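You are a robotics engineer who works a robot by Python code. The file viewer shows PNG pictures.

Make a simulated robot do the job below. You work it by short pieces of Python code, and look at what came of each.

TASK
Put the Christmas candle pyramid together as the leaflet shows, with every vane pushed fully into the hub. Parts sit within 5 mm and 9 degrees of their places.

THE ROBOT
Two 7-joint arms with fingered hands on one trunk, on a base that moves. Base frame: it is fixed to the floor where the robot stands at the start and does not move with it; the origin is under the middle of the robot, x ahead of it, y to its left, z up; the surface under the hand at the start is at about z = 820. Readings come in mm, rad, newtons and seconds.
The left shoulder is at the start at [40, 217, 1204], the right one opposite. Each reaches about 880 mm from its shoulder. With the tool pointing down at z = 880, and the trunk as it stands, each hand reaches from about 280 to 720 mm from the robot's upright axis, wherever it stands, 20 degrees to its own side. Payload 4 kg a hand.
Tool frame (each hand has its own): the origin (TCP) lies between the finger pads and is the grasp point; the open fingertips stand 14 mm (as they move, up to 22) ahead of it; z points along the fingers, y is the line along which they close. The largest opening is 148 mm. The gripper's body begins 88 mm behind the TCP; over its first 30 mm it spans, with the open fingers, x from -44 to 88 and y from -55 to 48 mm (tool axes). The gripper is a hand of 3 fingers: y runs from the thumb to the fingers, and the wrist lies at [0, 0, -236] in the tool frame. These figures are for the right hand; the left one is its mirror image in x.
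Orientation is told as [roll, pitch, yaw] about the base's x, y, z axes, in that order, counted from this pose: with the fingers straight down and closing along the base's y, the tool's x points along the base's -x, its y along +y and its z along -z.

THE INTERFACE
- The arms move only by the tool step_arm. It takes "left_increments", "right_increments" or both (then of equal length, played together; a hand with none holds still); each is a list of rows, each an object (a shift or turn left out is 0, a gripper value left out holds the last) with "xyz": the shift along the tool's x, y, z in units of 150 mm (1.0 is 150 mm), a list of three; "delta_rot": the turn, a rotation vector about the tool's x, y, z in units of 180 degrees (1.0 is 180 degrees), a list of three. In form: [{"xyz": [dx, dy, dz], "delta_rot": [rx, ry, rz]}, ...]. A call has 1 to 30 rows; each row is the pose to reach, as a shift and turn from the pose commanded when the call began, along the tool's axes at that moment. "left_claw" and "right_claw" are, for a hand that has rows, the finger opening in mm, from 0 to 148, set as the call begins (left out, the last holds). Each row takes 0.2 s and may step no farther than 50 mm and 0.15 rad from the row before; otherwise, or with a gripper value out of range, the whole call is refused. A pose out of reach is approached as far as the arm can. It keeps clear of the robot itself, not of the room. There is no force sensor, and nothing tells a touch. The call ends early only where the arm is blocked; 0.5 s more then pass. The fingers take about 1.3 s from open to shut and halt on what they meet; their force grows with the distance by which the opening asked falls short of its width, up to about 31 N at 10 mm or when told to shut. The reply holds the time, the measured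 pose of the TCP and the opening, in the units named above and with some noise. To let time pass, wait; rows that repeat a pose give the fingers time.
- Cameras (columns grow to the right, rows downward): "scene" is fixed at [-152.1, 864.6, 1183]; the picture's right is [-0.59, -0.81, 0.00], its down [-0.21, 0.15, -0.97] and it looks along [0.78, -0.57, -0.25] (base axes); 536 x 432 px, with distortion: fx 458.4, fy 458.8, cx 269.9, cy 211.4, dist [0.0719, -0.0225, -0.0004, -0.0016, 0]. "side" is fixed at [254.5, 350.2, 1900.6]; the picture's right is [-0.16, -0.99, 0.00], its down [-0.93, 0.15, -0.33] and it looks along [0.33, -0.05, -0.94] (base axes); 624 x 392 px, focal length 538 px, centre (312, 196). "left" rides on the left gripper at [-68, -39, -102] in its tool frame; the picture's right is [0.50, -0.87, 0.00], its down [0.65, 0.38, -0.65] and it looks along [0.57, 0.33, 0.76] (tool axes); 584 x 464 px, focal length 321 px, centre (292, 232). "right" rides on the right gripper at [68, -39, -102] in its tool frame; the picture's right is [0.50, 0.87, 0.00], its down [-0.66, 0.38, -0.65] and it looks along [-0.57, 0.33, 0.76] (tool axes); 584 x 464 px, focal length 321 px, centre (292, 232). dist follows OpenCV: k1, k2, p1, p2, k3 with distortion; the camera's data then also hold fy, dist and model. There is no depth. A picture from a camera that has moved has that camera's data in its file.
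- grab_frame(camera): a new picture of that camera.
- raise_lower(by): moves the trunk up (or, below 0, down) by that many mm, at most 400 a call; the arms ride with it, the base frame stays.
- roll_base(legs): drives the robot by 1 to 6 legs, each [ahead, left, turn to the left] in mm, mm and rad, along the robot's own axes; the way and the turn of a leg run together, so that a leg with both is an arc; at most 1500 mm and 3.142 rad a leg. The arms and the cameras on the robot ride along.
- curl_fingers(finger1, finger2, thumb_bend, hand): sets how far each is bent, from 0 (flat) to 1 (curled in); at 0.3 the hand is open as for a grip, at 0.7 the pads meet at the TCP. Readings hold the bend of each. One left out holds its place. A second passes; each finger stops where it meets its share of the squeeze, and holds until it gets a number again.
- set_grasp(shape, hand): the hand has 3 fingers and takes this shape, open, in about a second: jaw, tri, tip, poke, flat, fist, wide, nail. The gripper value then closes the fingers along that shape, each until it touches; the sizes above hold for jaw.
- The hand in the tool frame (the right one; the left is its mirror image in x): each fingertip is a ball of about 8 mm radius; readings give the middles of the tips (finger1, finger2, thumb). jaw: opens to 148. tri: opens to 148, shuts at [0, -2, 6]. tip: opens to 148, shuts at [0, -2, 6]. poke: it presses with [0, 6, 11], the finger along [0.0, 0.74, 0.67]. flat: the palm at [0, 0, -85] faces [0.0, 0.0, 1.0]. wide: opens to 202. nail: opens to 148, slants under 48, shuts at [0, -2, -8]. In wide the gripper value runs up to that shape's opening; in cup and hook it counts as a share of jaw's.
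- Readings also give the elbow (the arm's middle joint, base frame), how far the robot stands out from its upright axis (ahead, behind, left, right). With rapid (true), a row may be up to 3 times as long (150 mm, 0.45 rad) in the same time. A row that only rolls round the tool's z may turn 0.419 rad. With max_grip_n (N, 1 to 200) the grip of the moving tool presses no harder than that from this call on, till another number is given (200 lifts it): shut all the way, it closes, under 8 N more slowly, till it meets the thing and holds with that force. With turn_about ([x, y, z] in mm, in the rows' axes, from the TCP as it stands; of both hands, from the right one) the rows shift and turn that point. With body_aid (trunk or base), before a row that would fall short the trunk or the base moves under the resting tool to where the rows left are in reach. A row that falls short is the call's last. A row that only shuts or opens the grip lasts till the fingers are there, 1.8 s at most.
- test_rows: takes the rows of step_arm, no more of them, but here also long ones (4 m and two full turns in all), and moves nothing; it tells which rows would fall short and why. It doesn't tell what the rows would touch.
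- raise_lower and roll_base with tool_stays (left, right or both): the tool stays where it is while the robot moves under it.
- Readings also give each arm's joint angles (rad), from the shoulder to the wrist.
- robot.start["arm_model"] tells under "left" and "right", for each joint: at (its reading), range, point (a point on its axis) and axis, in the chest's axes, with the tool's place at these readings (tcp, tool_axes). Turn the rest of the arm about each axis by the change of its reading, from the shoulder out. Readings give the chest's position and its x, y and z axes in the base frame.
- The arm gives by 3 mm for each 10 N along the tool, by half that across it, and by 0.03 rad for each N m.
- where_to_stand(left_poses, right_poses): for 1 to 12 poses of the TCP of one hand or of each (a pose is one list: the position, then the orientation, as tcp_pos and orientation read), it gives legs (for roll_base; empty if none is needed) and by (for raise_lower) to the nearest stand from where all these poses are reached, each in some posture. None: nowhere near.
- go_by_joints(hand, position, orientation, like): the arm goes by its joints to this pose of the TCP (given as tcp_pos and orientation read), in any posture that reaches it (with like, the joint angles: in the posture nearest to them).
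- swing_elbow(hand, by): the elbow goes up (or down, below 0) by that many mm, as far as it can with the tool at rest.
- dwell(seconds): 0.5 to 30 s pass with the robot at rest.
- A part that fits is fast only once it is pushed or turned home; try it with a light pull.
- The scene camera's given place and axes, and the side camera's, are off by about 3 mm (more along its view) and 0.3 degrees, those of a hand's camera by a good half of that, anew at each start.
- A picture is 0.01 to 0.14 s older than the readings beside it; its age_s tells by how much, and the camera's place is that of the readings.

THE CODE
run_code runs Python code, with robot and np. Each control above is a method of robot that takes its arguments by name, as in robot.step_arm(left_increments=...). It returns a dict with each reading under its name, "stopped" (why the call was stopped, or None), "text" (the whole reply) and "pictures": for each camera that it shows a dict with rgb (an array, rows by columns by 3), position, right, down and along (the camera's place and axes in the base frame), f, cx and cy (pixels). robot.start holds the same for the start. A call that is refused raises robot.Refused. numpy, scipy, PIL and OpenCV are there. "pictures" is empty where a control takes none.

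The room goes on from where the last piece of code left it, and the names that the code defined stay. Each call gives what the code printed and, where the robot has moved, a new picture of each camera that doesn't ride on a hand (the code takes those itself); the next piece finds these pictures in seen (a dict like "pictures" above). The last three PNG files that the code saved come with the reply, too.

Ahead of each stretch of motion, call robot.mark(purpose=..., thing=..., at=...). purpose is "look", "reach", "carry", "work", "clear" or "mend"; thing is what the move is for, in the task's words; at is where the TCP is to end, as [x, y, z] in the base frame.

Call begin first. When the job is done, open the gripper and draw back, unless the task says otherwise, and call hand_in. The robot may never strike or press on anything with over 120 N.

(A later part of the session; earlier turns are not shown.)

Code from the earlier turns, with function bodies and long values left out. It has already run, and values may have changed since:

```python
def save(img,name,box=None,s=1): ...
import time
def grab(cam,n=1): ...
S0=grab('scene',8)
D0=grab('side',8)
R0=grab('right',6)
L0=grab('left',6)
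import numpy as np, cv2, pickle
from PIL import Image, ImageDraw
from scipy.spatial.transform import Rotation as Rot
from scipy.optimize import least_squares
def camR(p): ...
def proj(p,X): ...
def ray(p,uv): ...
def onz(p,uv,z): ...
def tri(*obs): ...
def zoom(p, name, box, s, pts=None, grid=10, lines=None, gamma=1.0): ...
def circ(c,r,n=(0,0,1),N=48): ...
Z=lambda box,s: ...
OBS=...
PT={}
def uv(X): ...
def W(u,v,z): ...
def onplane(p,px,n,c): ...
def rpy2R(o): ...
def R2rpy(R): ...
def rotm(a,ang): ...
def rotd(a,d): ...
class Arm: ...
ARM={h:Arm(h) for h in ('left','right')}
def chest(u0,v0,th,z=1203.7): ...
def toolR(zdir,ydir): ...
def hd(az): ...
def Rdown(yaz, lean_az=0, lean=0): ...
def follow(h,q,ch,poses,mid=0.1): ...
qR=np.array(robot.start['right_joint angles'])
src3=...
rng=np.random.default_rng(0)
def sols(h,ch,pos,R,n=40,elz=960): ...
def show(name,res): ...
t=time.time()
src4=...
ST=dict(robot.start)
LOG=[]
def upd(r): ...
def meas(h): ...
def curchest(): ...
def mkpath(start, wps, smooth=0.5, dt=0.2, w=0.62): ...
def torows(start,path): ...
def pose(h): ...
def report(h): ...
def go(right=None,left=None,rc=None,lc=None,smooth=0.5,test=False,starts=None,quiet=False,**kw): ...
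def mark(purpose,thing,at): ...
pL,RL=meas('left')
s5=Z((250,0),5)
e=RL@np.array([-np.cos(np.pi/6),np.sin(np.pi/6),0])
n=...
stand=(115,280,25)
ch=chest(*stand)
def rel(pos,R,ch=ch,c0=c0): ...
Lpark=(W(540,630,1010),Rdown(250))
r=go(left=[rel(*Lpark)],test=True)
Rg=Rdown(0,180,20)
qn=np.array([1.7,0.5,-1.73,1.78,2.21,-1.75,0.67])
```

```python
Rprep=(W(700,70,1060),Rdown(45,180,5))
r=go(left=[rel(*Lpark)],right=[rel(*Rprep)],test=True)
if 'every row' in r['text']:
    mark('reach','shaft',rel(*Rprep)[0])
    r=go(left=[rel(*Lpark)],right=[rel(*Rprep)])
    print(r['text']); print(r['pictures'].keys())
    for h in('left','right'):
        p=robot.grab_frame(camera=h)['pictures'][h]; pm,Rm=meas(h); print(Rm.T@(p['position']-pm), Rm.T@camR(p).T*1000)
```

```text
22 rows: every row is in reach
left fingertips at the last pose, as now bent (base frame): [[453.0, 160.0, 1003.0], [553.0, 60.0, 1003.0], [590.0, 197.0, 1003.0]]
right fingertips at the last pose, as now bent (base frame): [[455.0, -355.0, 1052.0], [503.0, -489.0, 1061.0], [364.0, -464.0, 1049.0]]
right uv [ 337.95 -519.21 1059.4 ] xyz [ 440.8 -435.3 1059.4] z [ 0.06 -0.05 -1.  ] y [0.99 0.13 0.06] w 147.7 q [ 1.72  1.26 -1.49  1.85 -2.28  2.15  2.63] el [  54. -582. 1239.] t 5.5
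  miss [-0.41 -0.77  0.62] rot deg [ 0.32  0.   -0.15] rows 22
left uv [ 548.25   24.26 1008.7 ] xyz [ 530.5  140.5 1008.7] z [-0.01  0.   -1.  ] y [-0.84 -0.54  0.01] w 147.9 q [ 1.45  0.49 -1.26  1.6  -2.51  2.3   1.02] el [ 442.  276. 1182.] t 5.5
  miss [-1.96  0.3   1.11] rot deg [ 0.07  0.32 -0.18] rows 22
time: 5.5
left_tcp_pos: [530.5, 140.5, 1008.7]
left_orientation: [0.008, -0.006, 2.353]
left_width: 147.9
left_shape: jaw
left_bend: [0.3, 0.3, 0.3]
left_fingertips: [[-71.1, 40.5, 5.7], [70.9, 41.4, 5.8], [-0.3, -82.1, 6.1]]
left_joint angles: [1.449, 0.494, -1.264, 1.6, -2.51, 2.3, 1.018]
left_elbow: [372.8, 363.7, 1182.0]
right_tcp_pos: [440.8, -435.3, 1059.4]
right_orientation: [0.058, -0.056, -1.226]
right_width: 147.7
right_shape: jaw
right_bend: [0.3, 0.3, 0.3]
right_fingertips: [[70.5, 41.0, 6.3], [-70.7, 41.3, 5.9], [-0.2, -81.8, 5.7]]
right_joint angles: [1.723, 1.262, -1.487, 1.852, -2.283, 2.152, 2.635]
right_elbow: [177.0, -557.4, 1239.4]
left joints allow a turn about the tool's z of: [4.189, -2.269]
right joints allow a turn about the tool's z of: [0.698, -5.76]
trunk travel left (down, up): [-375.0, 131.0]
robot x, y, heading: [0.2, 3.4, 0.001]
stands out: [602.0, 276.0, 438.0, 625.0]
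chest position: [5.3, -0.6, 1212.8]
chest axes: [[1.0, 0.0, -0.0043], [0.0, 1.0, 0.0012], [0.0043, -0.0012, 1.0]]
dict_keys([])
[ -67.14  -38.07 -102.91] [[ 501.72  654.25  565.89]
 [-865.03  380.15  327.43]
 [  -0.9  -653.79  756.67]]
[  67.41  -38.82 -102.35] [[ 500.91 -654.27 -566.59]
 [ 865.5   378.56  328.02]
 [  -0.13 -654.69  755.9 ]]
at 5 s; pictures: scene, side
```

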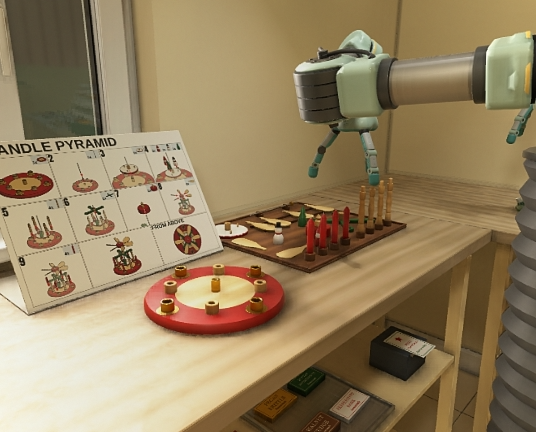

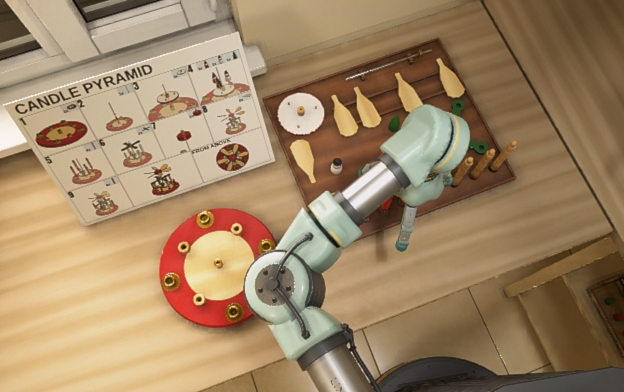

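```python
VIEWS={'S0':S0,'D0':D0,'R0':R0,'L0':L0}
L1=grab('left',3); VIEWS['L1']=L1
def leg_to(xy,head):
    x,y,h=ST['robot x, y, heading']; d=rotm([0,0,1],-h)[:2,:2]@(np.array(xy)-[x,y]); t=head-h
    Vm=np.eye(2) if abs(t)<1e-4 else np.array([[np.sin(t)/t,-(1-np.cos(t))/t],[(1-np.cos(t))/t,np.sin(t)/t]])
    a=np.linalg.solve(Vm,d); return [float(a[0]),float(a[1]),float(t)]
lg=leg_to(W(55,185,0)[:2],np.radians(37.3)); print(lg)
mark('reach','shaft',Rprep[0])
r=upd(robot.roll_base(legs=[lg])); print(ST['robot x, y, heading'],uv([*ST['robot x, y, heading'][:2],0]))
rb=uv([*ST['robot x, y, heading'][:2],0])
if not r['stopped'] and abs(rb[0]-55)<20:
    L2=grab('left',3); R1=grab('right',3); VIEWS.update(L2=L2,R1=R1)
    lg=leg_to(W(112,280,0)[:2],np.radians(37.3)); print(lg)
    r=upd(robot.roll_base(legs=[lg])); print(ST['robot x, y, heading'],uv([*ST['robot x, y, heading'][:2],0]))
report('left'); report('right')
L3=grab('left',4); R2=grab('right',4); VIEWS.update(L3=L3,R2=R2)
save(L1['rgb'],'a.png',s=2); save(L3['rgb'],'b.png',s=2); save(R2['rgb'],'c.png',s=2)
```

```text
[75.25220952141547, 177.69928900861683, 0.6500078109938848]
[13.6, 182.3, 0.648] [ 52.12 175.22   0.  ]
[98.44462503212844, 69.80771829769006, 0.0030078109938848074]
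[52.5, 301.8, 0.651] [115.59 283.69   0.  ]
left uv [ 536.21  633.72 1011.  ] xyz [ 388.9  733.4 1011. ] z [-0. -0. -1.] y [-0.34 -0.94  0.  ] w 147.9 q [ 1.45  0.5  -1.26  1.61 -2.51  2.3   1.03] el [ 298.  775. 1182.] t 10.1
right uv [ 696.24   73.98 1059.5 ] xyz [ 664.5  220.6 1059.5] z [ 0.09 -0.   -1.  ] y [0.71 0.7  0.06] w 147.7 q [ 1.72  1.26 -1.49  1.86 -2.29  2.15  2.64] el [ 507. -145. 1235.] t 10.1
at 10 s; pictures: scene, side, a.png, b.png, c.png
```

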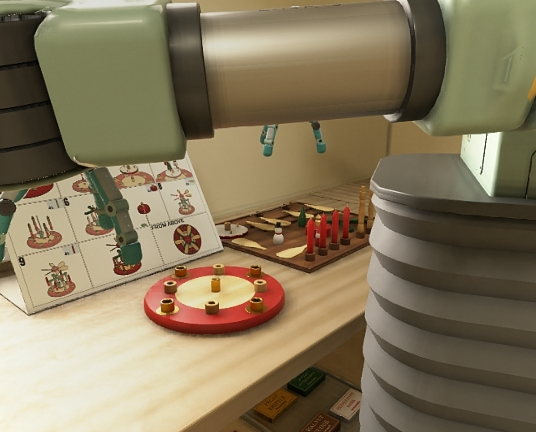

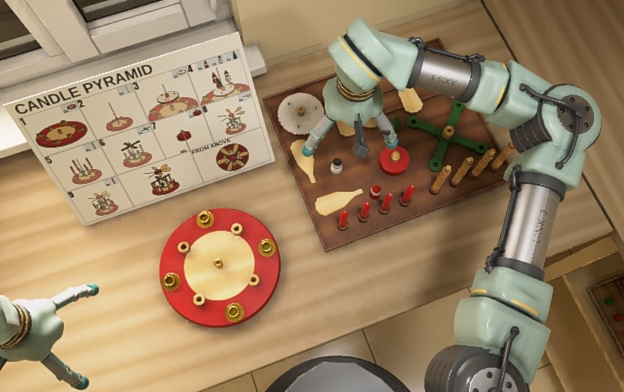

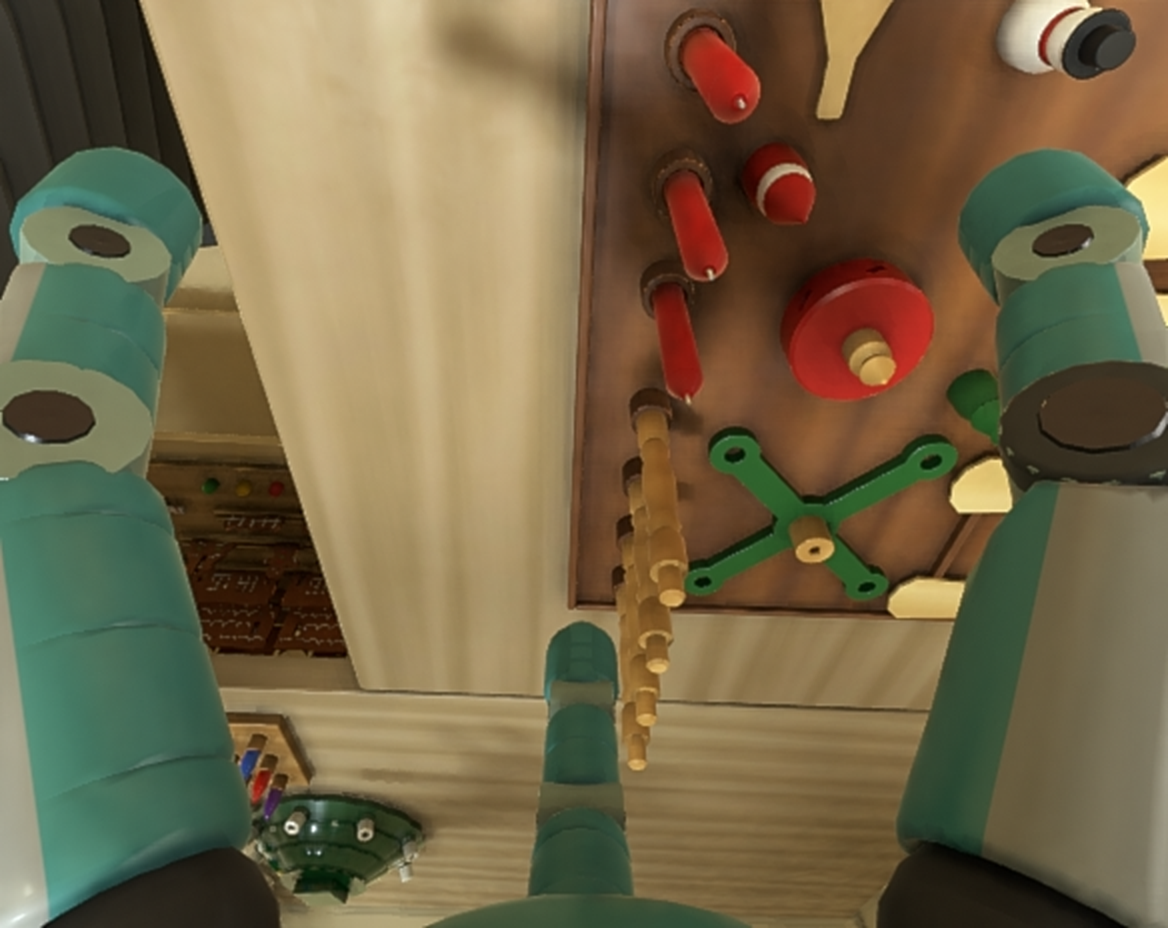

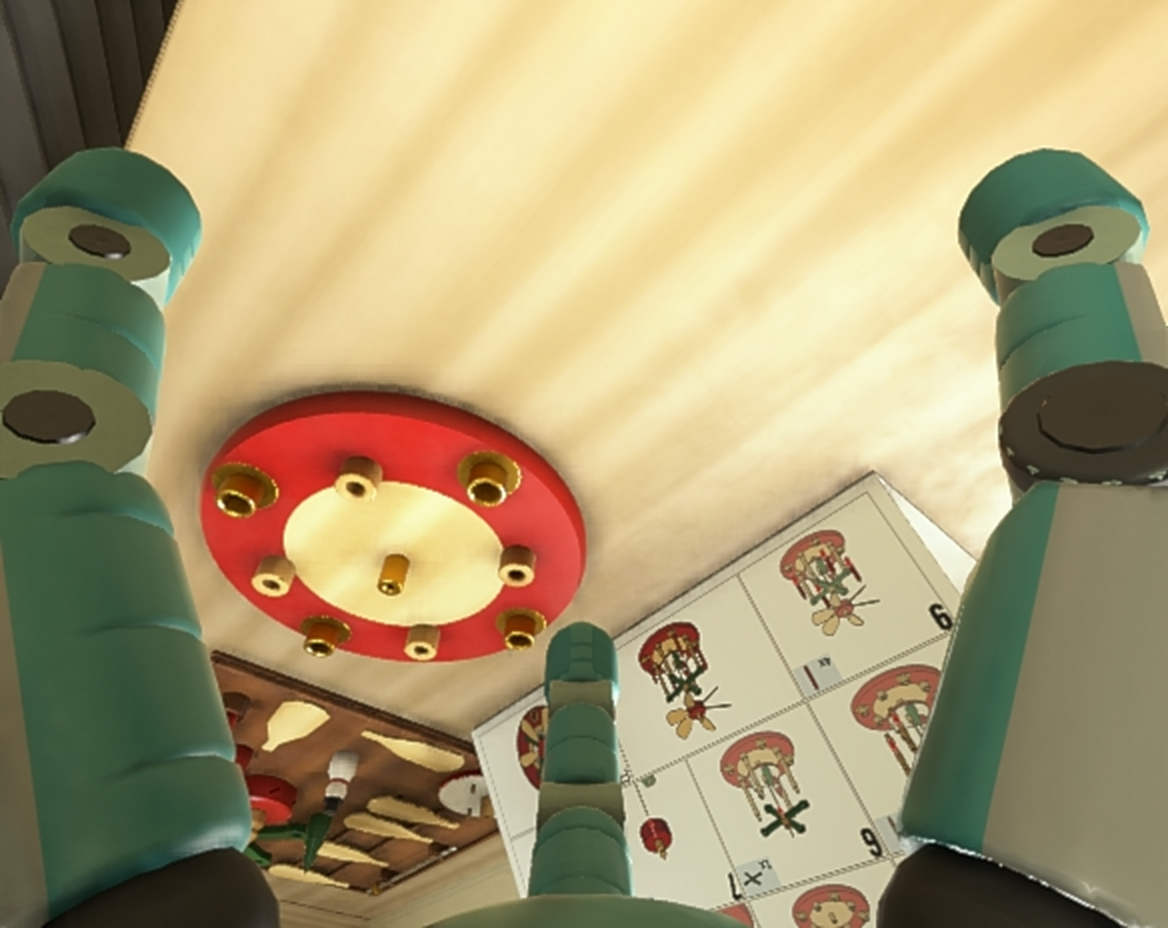

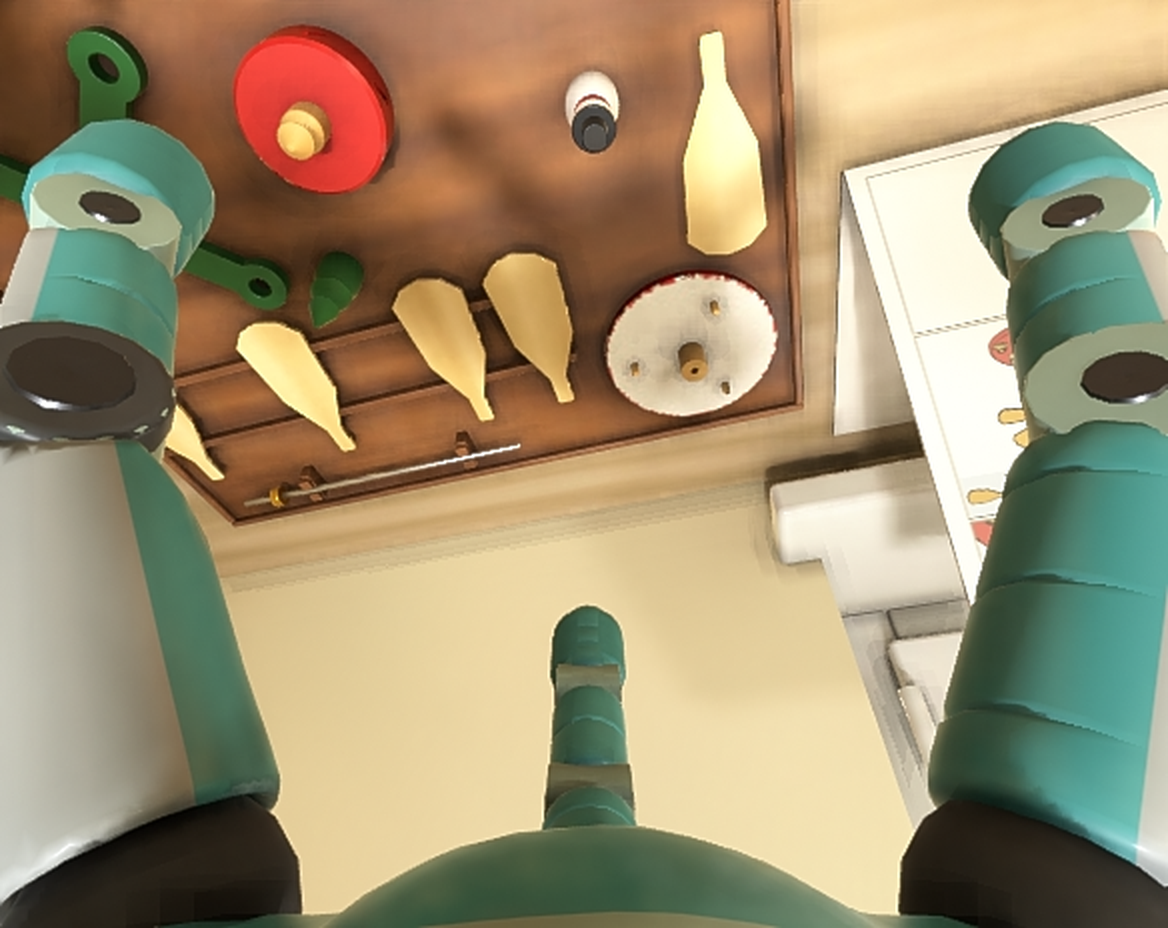

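```python
src5=r'''
def montage(items,name,half=12,s=8,cols=7,gamma=0.8):
    # items: (label,p,(u,v)); crop centred on the rounded pixel; ticks each 4 px
    n=len(items); rows=(n+cols-1)//cols; w=2*half*s
    M=Image.new('RGB',(cols*(w+4),rows*(w+4))); cs=[]
    for i,(lab,p,c) in enumerate(items):
        u,v=int(round(c[0])),int(round(c[1])); im=zoom(p,None,(u-half,v-half,u+half,v+half),s,grid=0,gamma=gamma)
        d=ImageDraw.Draw(im); x=(c[0]-u+half)*s; y=(c[1]-v+half)*s
        for a,b in((3,9),(-3,-9)): d.line([(x+a,y),(x+b,y)],fill=(0,255,255)); d.line([(x,y+a),(x,y+b)],fill=(0,255,255))
        d.rectangle([0,0,7*len(lab)+4,12],fill=(0,0,0)); d.text((2,0),lab,fill=(255,255,255))
        M.paste(im,((i%cols)*(w+4),(i//cols)*(w+4)))
    M.save(name)
'''
open('lib5.py','w').write(src5); exec(src5)
zoom(L2,'a.png',(0,0,584,464),2.4,grid=40); zoom(R1,'b.png',(0,0,584,464),2.4,grid=40)
im=zoom(L3,None,(230,230,490,464),5,grid=0).rotate(180+25,resample=Image.BICUBIC); im.save('c.png')
```

```text
at 10 s; pictures: a.png, b.png, c.png
```

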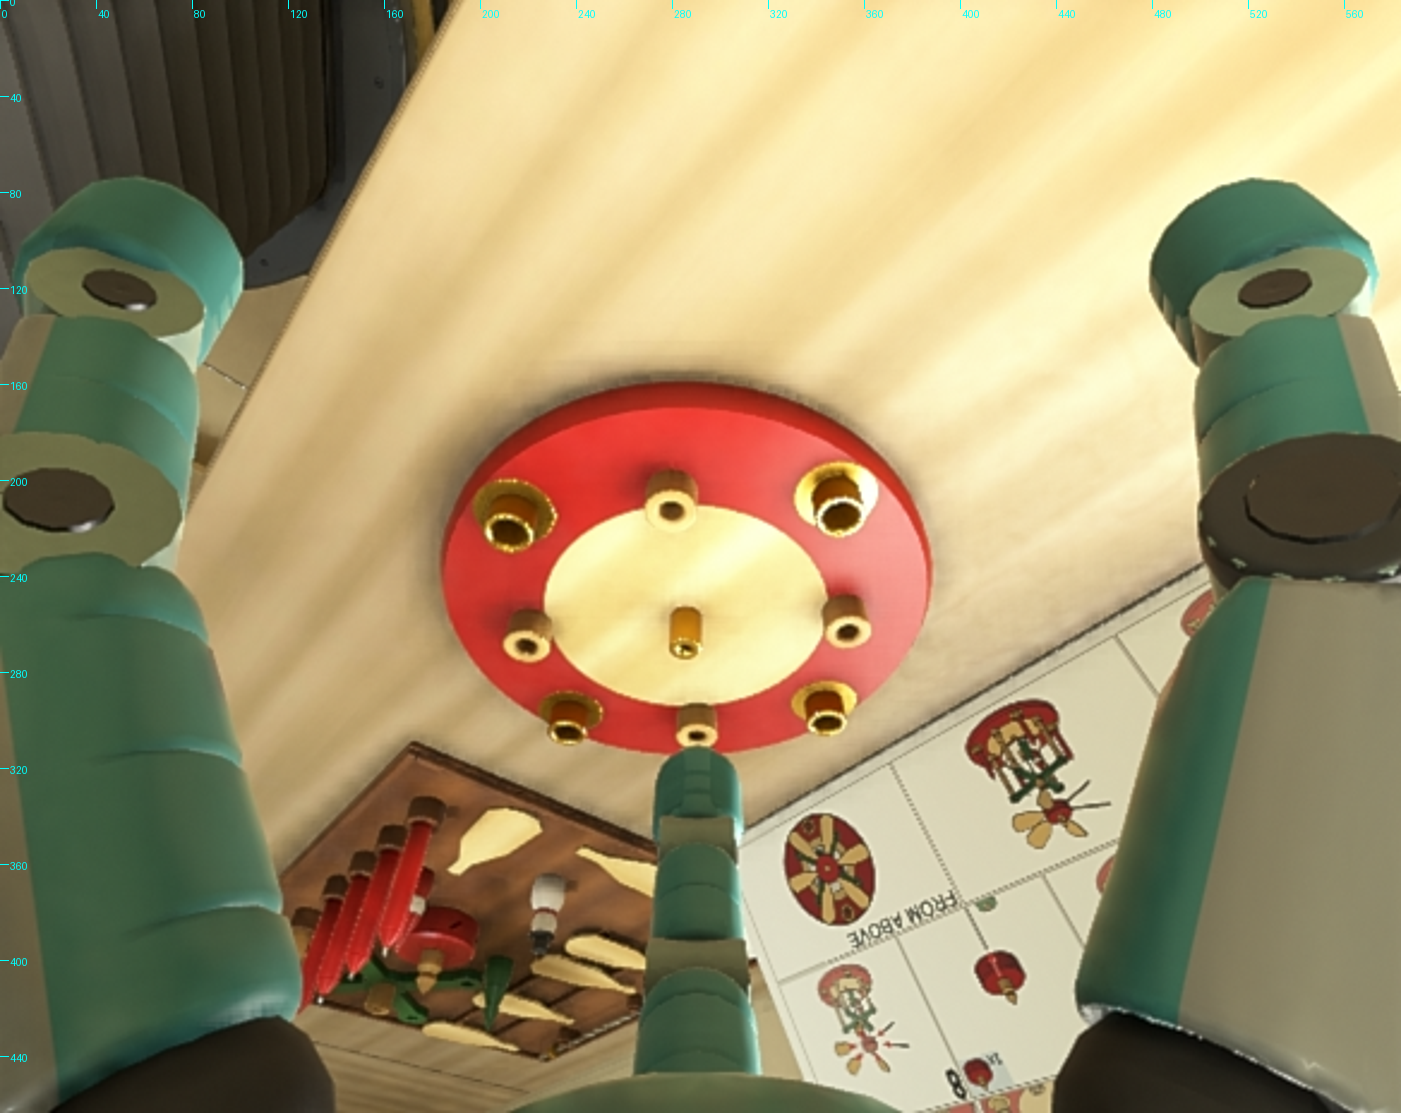

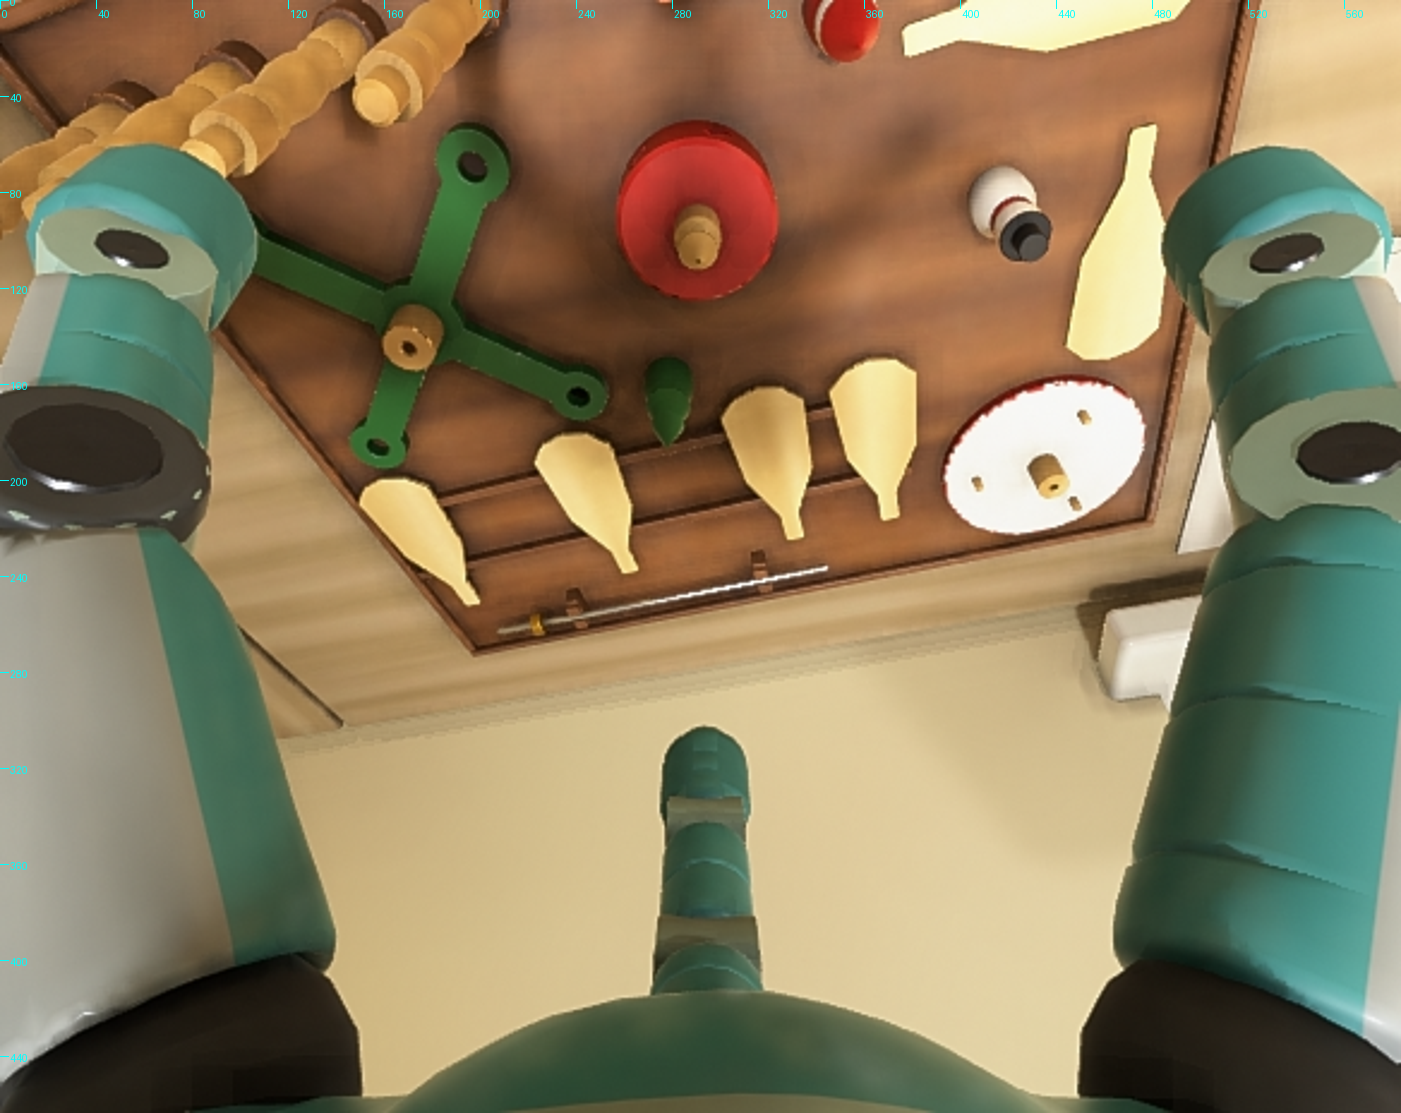

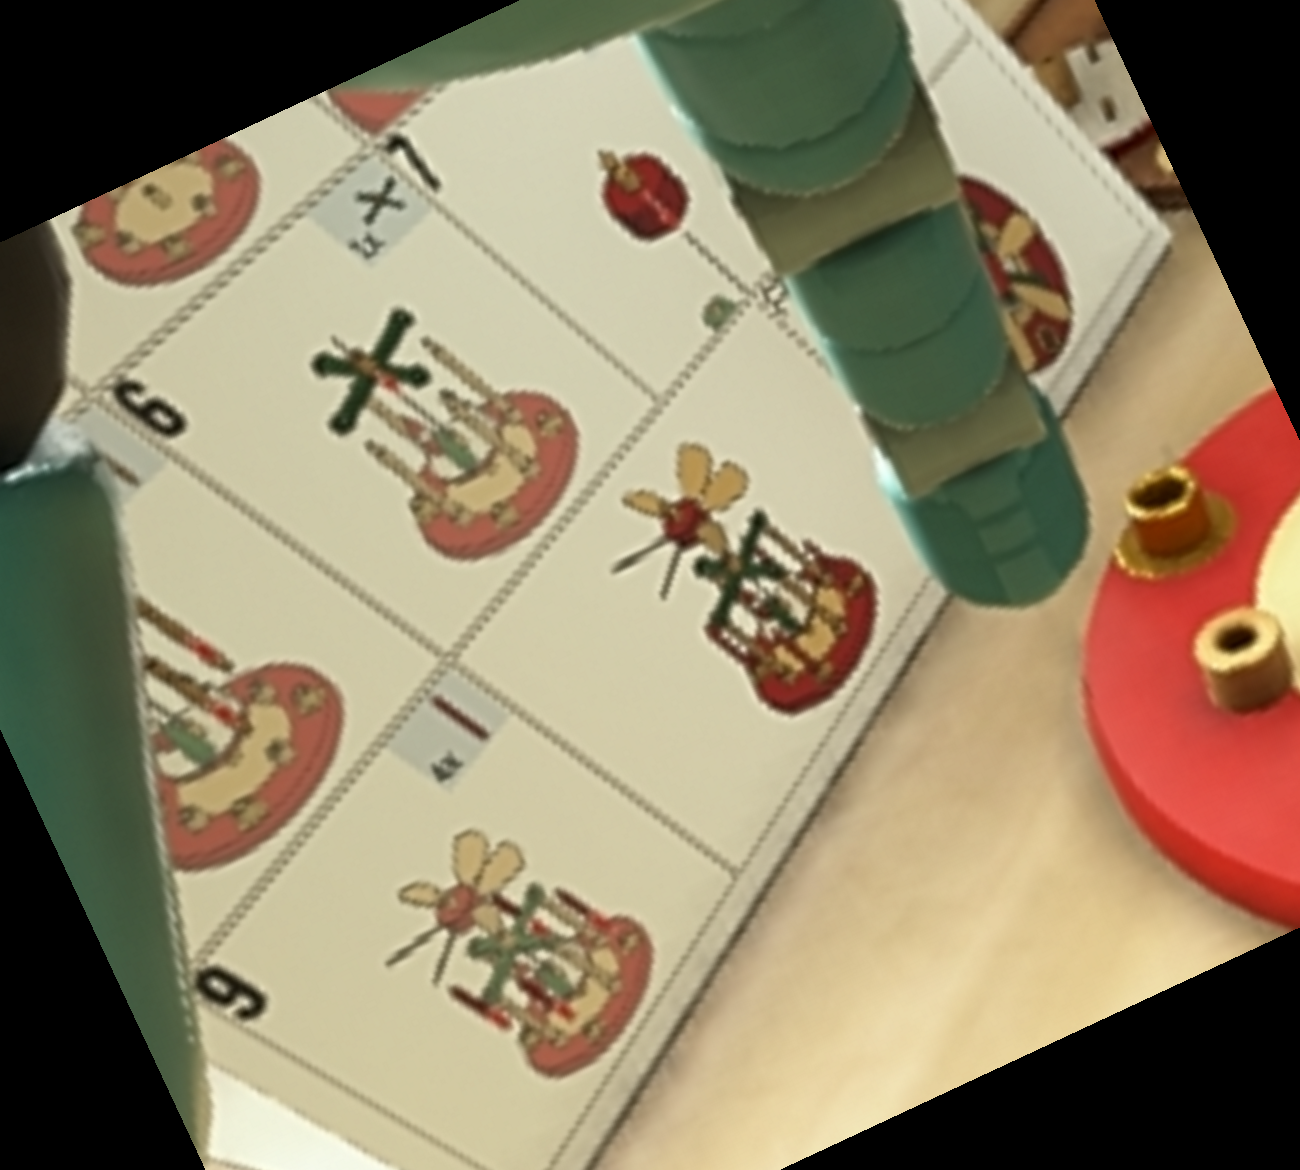

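```python
src6=r'''
CAL={c:np.zeros(6) for c in('scene','side','left','right')}
def fix(p,cal=None):
    c=(cal or CAL)[p['cam']]; raw=p.get('raw',p); R=camR(raw); q=dict(p); q['raw']=raw
    q['position']=np.asarray(raw['position'])+R.T@c[:3]; R2_=Rot.from_rotvec(c[3:]/1000).as_matrix()@R
    q['right'],q['down'],q['along']=R2_; return q
def grab(cam,n=1):
    acc=None
    for i in range(n):
        p=robot.grab_frame(camera=cam)['pictures'][cam]
        acc=p['rgb'].astype(np.float32) if acc is None else acc+p['rgb']
    p=dict(p); p['rgb']=np.clip(acc/n+0.5,0,255).astype(np.uint8); p['cam']=cam; return fix(p)
def bundle(OB,PT,extra=None,sig=0.4):
    cams=list(CAL); names=[k for k in OB if len(OB[k])>=2]
    x0=np.r_[np.concatenate([CAL[c] for c in cams]),np.concatenate([PT[k] for k in names])]
    byv={}
    for i,k in enumerate(names):
        for v,q in OB[k].items(): byv.setdefault(v,[]).append((i,q))
    def f(x):
        cal={c:x[6*i:6*i+6] for i,c in enumerate(cams)}; X=x[24:].reshape(-1,3); r=[]
        for v,l in byv.items():
            r.append(((proj(fix(VIEWS[v],cal),X[[i for i,q in l]])-np.array([q for i,q in l]))/sig).ravel())
        for c in cams: r.append(cal[c]/(np.array([3,3,5,5,5,5]) if c in('scene','side') else np.array([2,2,3,3,3,3])))
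        if extra: r.append(extra(cal,dict(zip(names,X))))
        return np.concatenate(r)
    s=least_squares(f,x0,loss='soft_l1',f_scale=1.5)
    cov=np.linalg.inv(s.jac.T@s.jac); sd=np.sqrt(np.diag(cov))
    for i,c in enumerate(cams): CAL[c]=s.x[6*i:6*i+6]; print(c,CAL[c],'+-',sd[6*i:6*i+6])
    for k,X in zip(names,s.x[24:].reshape(-1,3)): PT[k]=X
    for v in VIEWS: VIEWS[v]=fix(VIEWS[v])
    for v,l in byv.items():
        e=np.array([proj(VIEWS[v],PT[names[i]])[0]-q for i,q in l]); print(v,len(l),'rms',np.sqrt((e**2).mean()).round(2),[(names[i],ee.round(1).tolist()) for (i,q),ee in zip(l,e) if np.abs(ee).max()>0.9])
'''
open('lib6.py','w').write(src6); exec(src6)
for v in VIEWS: VIEWS[v]['cam']={'S':'scene','D':'side','L':'left','R':'right'}[v[0]]
idn={id(S0):'S0',id(D0):'D0',id(R0):'R0'}
OB={k:{idn[id(p)]:q for p,q in o} for k,o in OBS.items()}
def add(v,s,**kw):
    for k,q in kw.items(): OB.setdefault(k,{})[v]=(q[0]/s,q[1]/s)
add('L1',2,cross=(815,549),x4=(734,455),x1=(930,461),x3=(701,581),x2=(866,585),snow=(1116,48),hubtip=(883,380),p1=(673,596),p2=(657,664),p3=(646,717),p4=(638,762),santa=(804,222))
add('L2',2.4,sC=(672,511),sD=(848,632),sA=(697,736),sB=(527,646),cC=(508,534),cD=(840,513),cA=(827,720),cB=(567,731),bear=(685,650))
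add('L3',2,sC=(356,488),sD=(517,573),sA=(422,649),sB=(271,584),cC=(236,502),cD=(486,490),cA=(519,638),cB=(318,646),bear=(391,588))
add('R1',2.4,cross=(408,348),x4=(472,166),x1=(578,397),x2=(377,446),hubtip=(697,263),snow=(1033,245),tree=(669,446),tt=(1054,487),p1=(377,103),v1=(890,519),v2=(795,539),v3=(629,572),v4=(473,604),v5=(1143,126),shA=(828,568),shB=(499,632),collar=(538,625))
add('R2',2,x4=(103,67),x1=(260,287),hubtip=(292,142),snow=(595,134),tree=(317,326),tt=(695,370),v1=(566,401),v2=(486,419),v3=(348,450),v4=(217,478),v5=(711,32),shA=(521,446),shB=(245,504),collar=(279,496))
for k in ('trayFL','trayFR','trayBR','trayBL'): OB.pop(k)
def extra(cal,P):
    r=[]
    for g in (['sA','sB','sC','sD'],['cA','cB','cC','cD'],['p1','p2','p3','p4'],['x1','x2','x3','x4'],['v1','v2','v3','v4'],['shA','shB','collar'],['k1','k2','k3','k4']):
        z=np.array([P[k][2] for k in g]); r+=list((z-z.mean())/0.1)
    for g in (['sA','sB','sC','sD'],['cA','cB','cC','cD']):
        c=P['bear'][:2]; a=P[g[0]][:2]-c
        for i in (1,2,3): r+=list((P[g[i]][:2]-c-rotd([0,0,1],-90*i)[:2,:2]@a)/0.1)
    return np.array(r)
bundle(OB,PT,extra)
for k in OB: print(k,uv(PT[k]))
```

```text
scene [6.16 0.76 1.06 4.88 3.18 4.83] +- [1.75 2.02 1.78 1.68 1.61 1.79]
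side [-0.51  1.74 -3.76  1.2  -1.17  2.62] +- [2.19 2.21 1.84 1.88 1.86 1.  ]
left [ 0.74 -7.15 -0.31  1.35 -3.96  3.33] +- [0.72 1.3  1.49 1.71 1.71 1.17]
right [ 0.48  0.83 -0.06 -3.22 -2.22  0.36] +- [0.8  1.26 1.42 1.33 1.37 1.01]
S0 27 rms 0.31 []
D0 35 rms 0.35 [('snow', [-0.1, -1.0]), ('santa', [0.9, -1.1])]
L2 9 rms 0.42 [('cC', [0.0, -1.3])]
L3 9 rms 0.39 [('cB', [1.1, 0.2])]
R0 25 rms 0.3 []
L1 12 rms 0.27 []
R1 17 rms 0.54 [('hubtip', [1.6, -2.1])]
R2 14 rms 0.51 [('hubtip', [-1.2, 1.3]), ('v5', [-1.1, -0.2])]
bear [595.72 380.03 860.57]
sA [649.73 324.13 853.57]
sB [539.83 326.01 853.58]
sC [541.72 435.94 853.59]
sD [651.62 434.05 853.58]
cA [695.37 378.34 852.78]
cB [593.99 280.35 852.8 ]
cC [496.08 381.72 852.83]
cD [597.37 479.7  852.8 ]
p1 [588.54 -94.33 951.33]
p2 [ 588.47 -141.47  951.34]
p3 [ 588.74 -188.63  951.32]
p4 [ 589.19 -236.57  951.31]
k1 [586.61 117.28 916.6 ]
k2 [586.77  70.32 916.58]
k3 [587.19  22.6  916.59]
k4 [587.25 -25.11 916.58]
tree [756.79 -74.52 877.49]
snow [707.95  82.18 873.82]
santa [625.25  27.03 879.27]
hubtip [677.82 -38.42 876.56]
tt [858.7  105.37 849.5 ]
cross [ 694.31 -175.53  849.32]
x1 [ 749.68 -119.5   830.35]
x2 [ 749.78 -230.77  830.35]
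x3 [ 638.48 -231.45  830.37]
x4 [ 638.25 -120.21  830.36]
shA [900.97 -18.36 835.73]
shB [ 901.12 -234.69  835.73]
collar [ 901.08 -206.31  835.73]
v1 [875.06  21.58 831.45]
v2 [875.32 -33.75 831.46]
v3 [ 875.2  -135.9   831.44]
v4 [ 875.06 -240.23  831.45]
v5 [696.62 138.67 825.4 ]
at 10 s; pictures: none, as the robot has not moved
```

```python
CN=np.array([67.55,-39.0,-102.4])
def nomcam(h):
    al=-CN/np.linalg.norm(CN); al=np.array([-0.5662,0.3269,0.7567]); rt=np.array([0.5,np.sqrt(3)/2,0]); dn=np.cross(al,rt)
    p=CN.copy()
    if h=='left': m=np.array([-1,1,1]); p=p*m; al=al*m; dn=dn*m; rt=-rt*m
    return dict(position=p,right=rt,down=dn,along=al,f=321.4,cx=292.,cy=232.,cam=h)
TC={h:nomcam(h) for h in('left','right')}
def tcp_from(p):
    raw=p.get('raw',p); n=TC[p['cam']]; R=camR(raw).T@camR(n); return np.asarray(raw['position'])-R@n['position'],R
for v,l in(('L3','left'),('R2','right')):
    a,b=tcp_from(VIEWS[v]); print(a-meas(l)[0],Rot.from_matrix(b@meas(l)[1].T).as_rotvec()*1000)
for v,l in(('L0','left'),('R0','right')):
    a,b=tcp_from(VIEWS[v]); print(a-robot.start[l+'_tcp_pos'],Rot.from_matrix(b@rpy2R(robot.start[l+'_orientation']).T).as_rotvec()*1000)
its=[]
for v,pts in(('R2',[(55,103.5),(536,105),(35,186),(564,188),(294,310),(294,340),(294,390)]),('L3',[(531,120),(50,120.5),(551.5,206.5),(24,208.5),(291,318),(291,348),(291,400)])):
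    for q in pts: its.append((v+str(q),VIEWS[v],q))
montage(its,'a.png',half=32,s=3,cols=7)
```

```text
[-0.92 -0.48 -0.1 ] [-0.33 -1.81 -0.57]
[1.66 1.64 0.37] [ 0.46 -0.27  0.08]
[ 0.54 -1.35  0.76] [ 0.77  1.52 -1.09]
[ 0.6  -0.54  0.91] [-0.61 -0.5   1.36]
at 10 s; pictures: a.png
```

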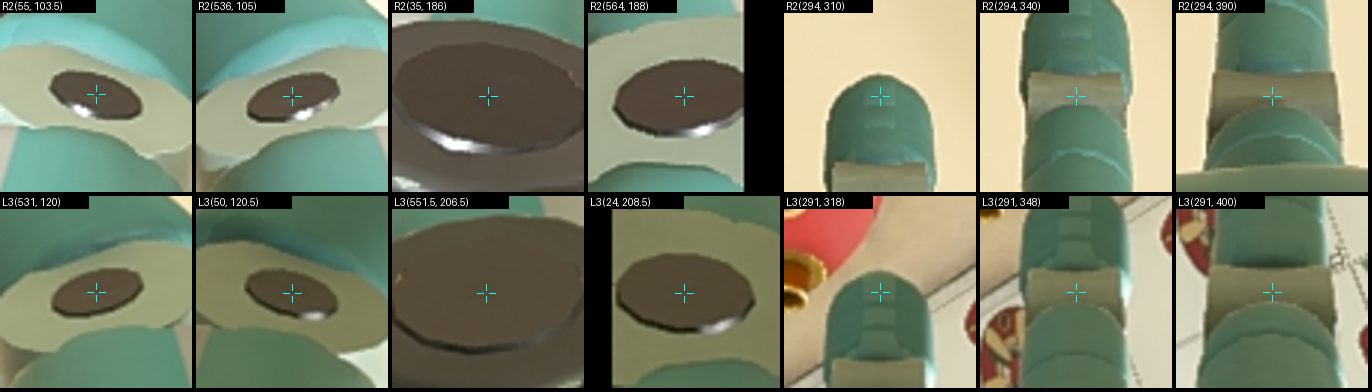

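```python
Rg=Rdown(0,180,15)
shp=W(901,-100,835.7)
Pg=shp-Rg@np.array([0,-3.5,7.5])
pre=Pg-Rg[:,2]*55
print(uv(Pg),uv(pre))
r=go(right=[(pre-Rg[:,2]*50,Rg),(pre,Rg,120),(Pg,Rg,60)],test=True)
if 'every row' in r['text']:
    mark('reach','shaft',Pg)
    go(right=[(pre-Rg[:,2]*50,Rg),(pre,Rg,120)],rc=22)
    R3=grab('right',4); VIEWS['R3']=R3; Lx=grab('left',1)
    for p,h in((R3,'right'),(Lx,'left')):
        a,b=tcp_from(p); print(h,a,a-meas(h)[0],Rot.from_matrix(b@meas(h)[1].T).as_rotvec()*1000)
    print(tcp_from(VIEWS['L3'])[0],Rot.from_matrix(tcp_from(VIEWS['L3'])[1]@tcp_from(Lx)[1].T).as_rotvec()*1000)
    print(ST['right_fingertips'],ST['right_bend'],ST['chest position'])
    zoom(R3,'a.png',(0,0,584,464),2.4,grid=40,pts=[PT[k] for k in('shA','shB','collar','v2','v3','v4')])
```

```text
[ 902.44 -100.    843.85] [ 888.2  -100.    896.98]
16 rows: every row is in reach
right fingertips at the last pose, as now bent (base frame): [[929.0, 173.0, 850.0], [959.0, 34.0, 850.0], [828.0, 78.0, 818.0]]
right uv [889.06 -98.35 897.4 ] xyz [889.6  93.3 897.4] z [ 0.26 -0.   -0.97] y [0.97 0.01 0.26] w 20.8 q [ 1.27  1.07 -1.3   0.73 -2.1   1.43  2.81] el [ 546.  -91. 1164.] t 13.6
  miss [0.85 1.65 0.42] rot deg [-0.23  0.16  0.24] rows 12
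right [889.66  93.16 898.54] [ 0.06 -0.14  1.14] [-0.86  2.33  0.57]
left [ 389.43  734.19 1008.89] [ 0.33 -0.71 -1.11] [-1.35 -0.76  0.72]
[ 387.98  732.92 1010.9 ] [ 1.02 -1.05 -1.29]
[[16.1, 9.0, 6.4], [-15.3, 9.0, 6.3], [0.2, -19.1, 5.4]] [0.64, 0.64, 0.65] [55.9, 305.1, 1213.7]
at 14 s; pictures: scene, side, a.png
```

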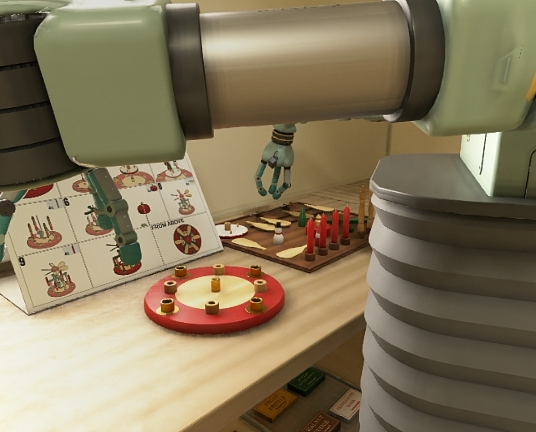

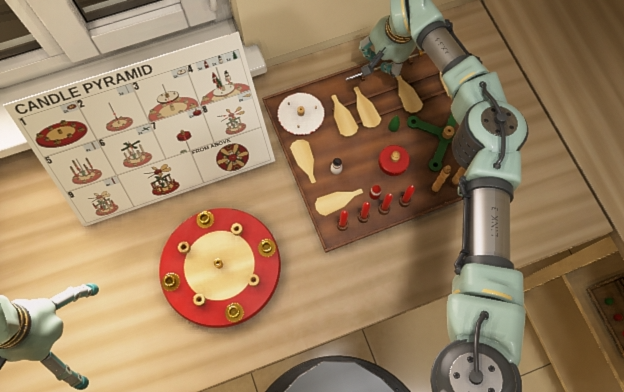

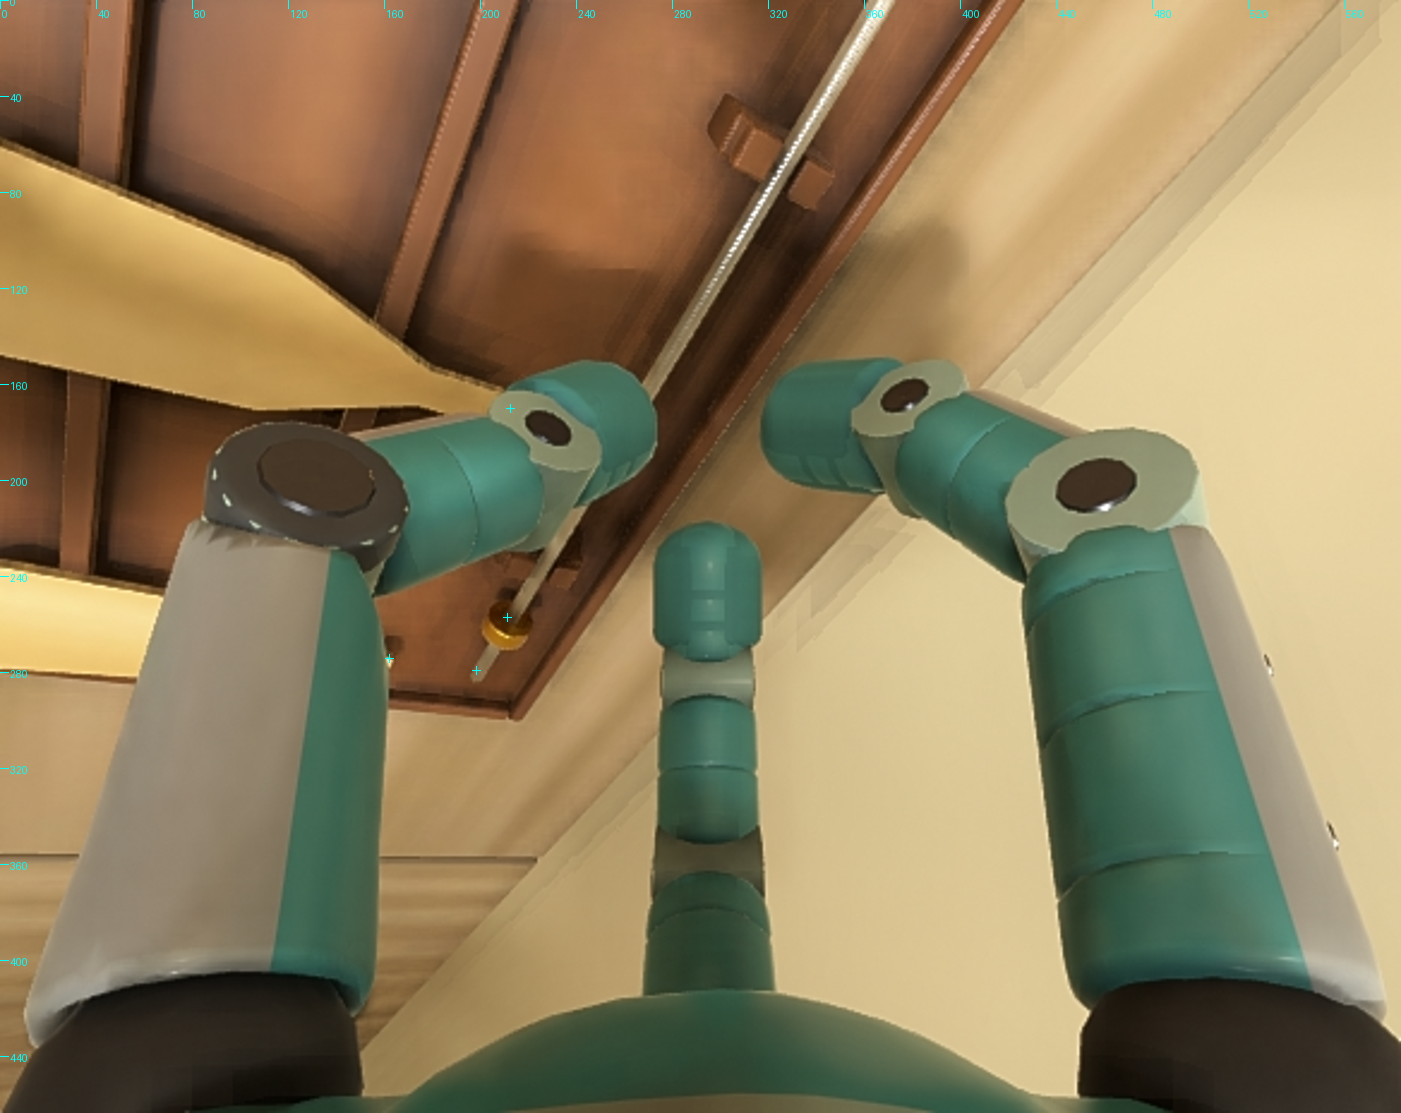

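```python
def shift(a,b,box):
    A=cv2.cvtColor(a['rgb'],cv2.COLOR_RGB2GRAY).astype(np.float32); B=cv2.cvtColor(b['rgb'],cv2.COLOR_RGB2GRAY).astype(np.float32)
    x0,y0,x1,y1=box; w=np.eye(2,3,dtype=np.float32)
    cc,w=cv2.findTransformECC(A[y0:y1,x0:x1],B[y0:y1,x0:x1],w,cv2.MOTION_TRANSLATION,(3,100,1e-6),None,3); return w[:,2],cc
Lx=grab('left',4)
print(shift(VIEWS['L3'],Lx,(105,200,270,330)),shift(VIEWS['L3'],Lx,(315,270,450,420)))
print(proj(Lx,PT['bear'])-proj(VIEWS['L3'],PT['bear']))
print(Lx['raw']['position'],Lx['age_s'])
for l in LOG: print(l['time'],l['left_tcp_pos'],l['left_orientation'],l['left_joint angles'],l['chest position'],l['chest axes'][2],l['robot x, y, heading'])
time.sleep(1); print(robot.grab_frame(camera='left')['pictures']['left']['position'])
r=robot.test_rows(right_increments=[{'xyz':[0,0,0]}],left_increments=[{'xyz':[0,0,0]}]); print(r['text'])
print(robot.grab_frame(camera='left')['pictures']['left']['position'])
```

```text
(array([-0.69,  0.28], dtype=float32), 0.9959518132512257) (array([-0.56,  0.47], dtype=float32), 0.974480840844745)
[[-2.05  0.98]]
[ 327.9  782.1 1111.3] 0.042
5.5 [530.5, 140.5, 1008.7] [0.008, -0.006, 2.353] [1.449, 0.494, -1.264, 1.6, -2.51, 2.3, 1.018] [5.3, -0.6, 1212.8] [0.0043, -0.0012, 1.0] [0.2, 3.4, 0.001]
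8.1 [355.3, 619.0, 1010.1] [0.004, -0.001, 3.005] [1.447, 0.497, -1.26, 1.606, -2.513, 2.297, 1.028] [20.4, 189.0, 1212.5] [0.004, 0.0025, 1.0] [13.6, 182.3, 0.648]
10.1 [388.9, 733.4, 1011.0] [0.002, -0.003, 3.008] [1.447, 0.496, -1.26, 1.607, -2.513, 2.299, 1.03] [55.2, 303.7, 1213.0] [0.0039, 0.001, 1.0] [52.5, 301.8, 0.651]
13.6 [389.1, 734.9, 1010.0] [0.002, -0.003, 3.008] [1.447, 0.497, -1.258, 1.607, -2.513, 2.299, 1.03] [55.9, 305.1, 1213.7] [0.0047, 0.0015, 1.0] [52.4, 301.7, 0.651]
[ 327.9  782.1 1111.3]
every row is in reach
left fingertips at the last pose, as now bent (base frame): [[314.0, 703.0, 1004.0], [454.0, 685.0, 1004.0], [400.0, 816.0, 1003.0]]
right fingertips at the last pose, as now bent (base frame): [[896.0, 110.0, 894.0], [903.0, 79.0, 894.0], [873.0, 88.0, 887.0]]
[ 327.9  782.1 1111.3]
at 14 s; pictures: scene, side
```

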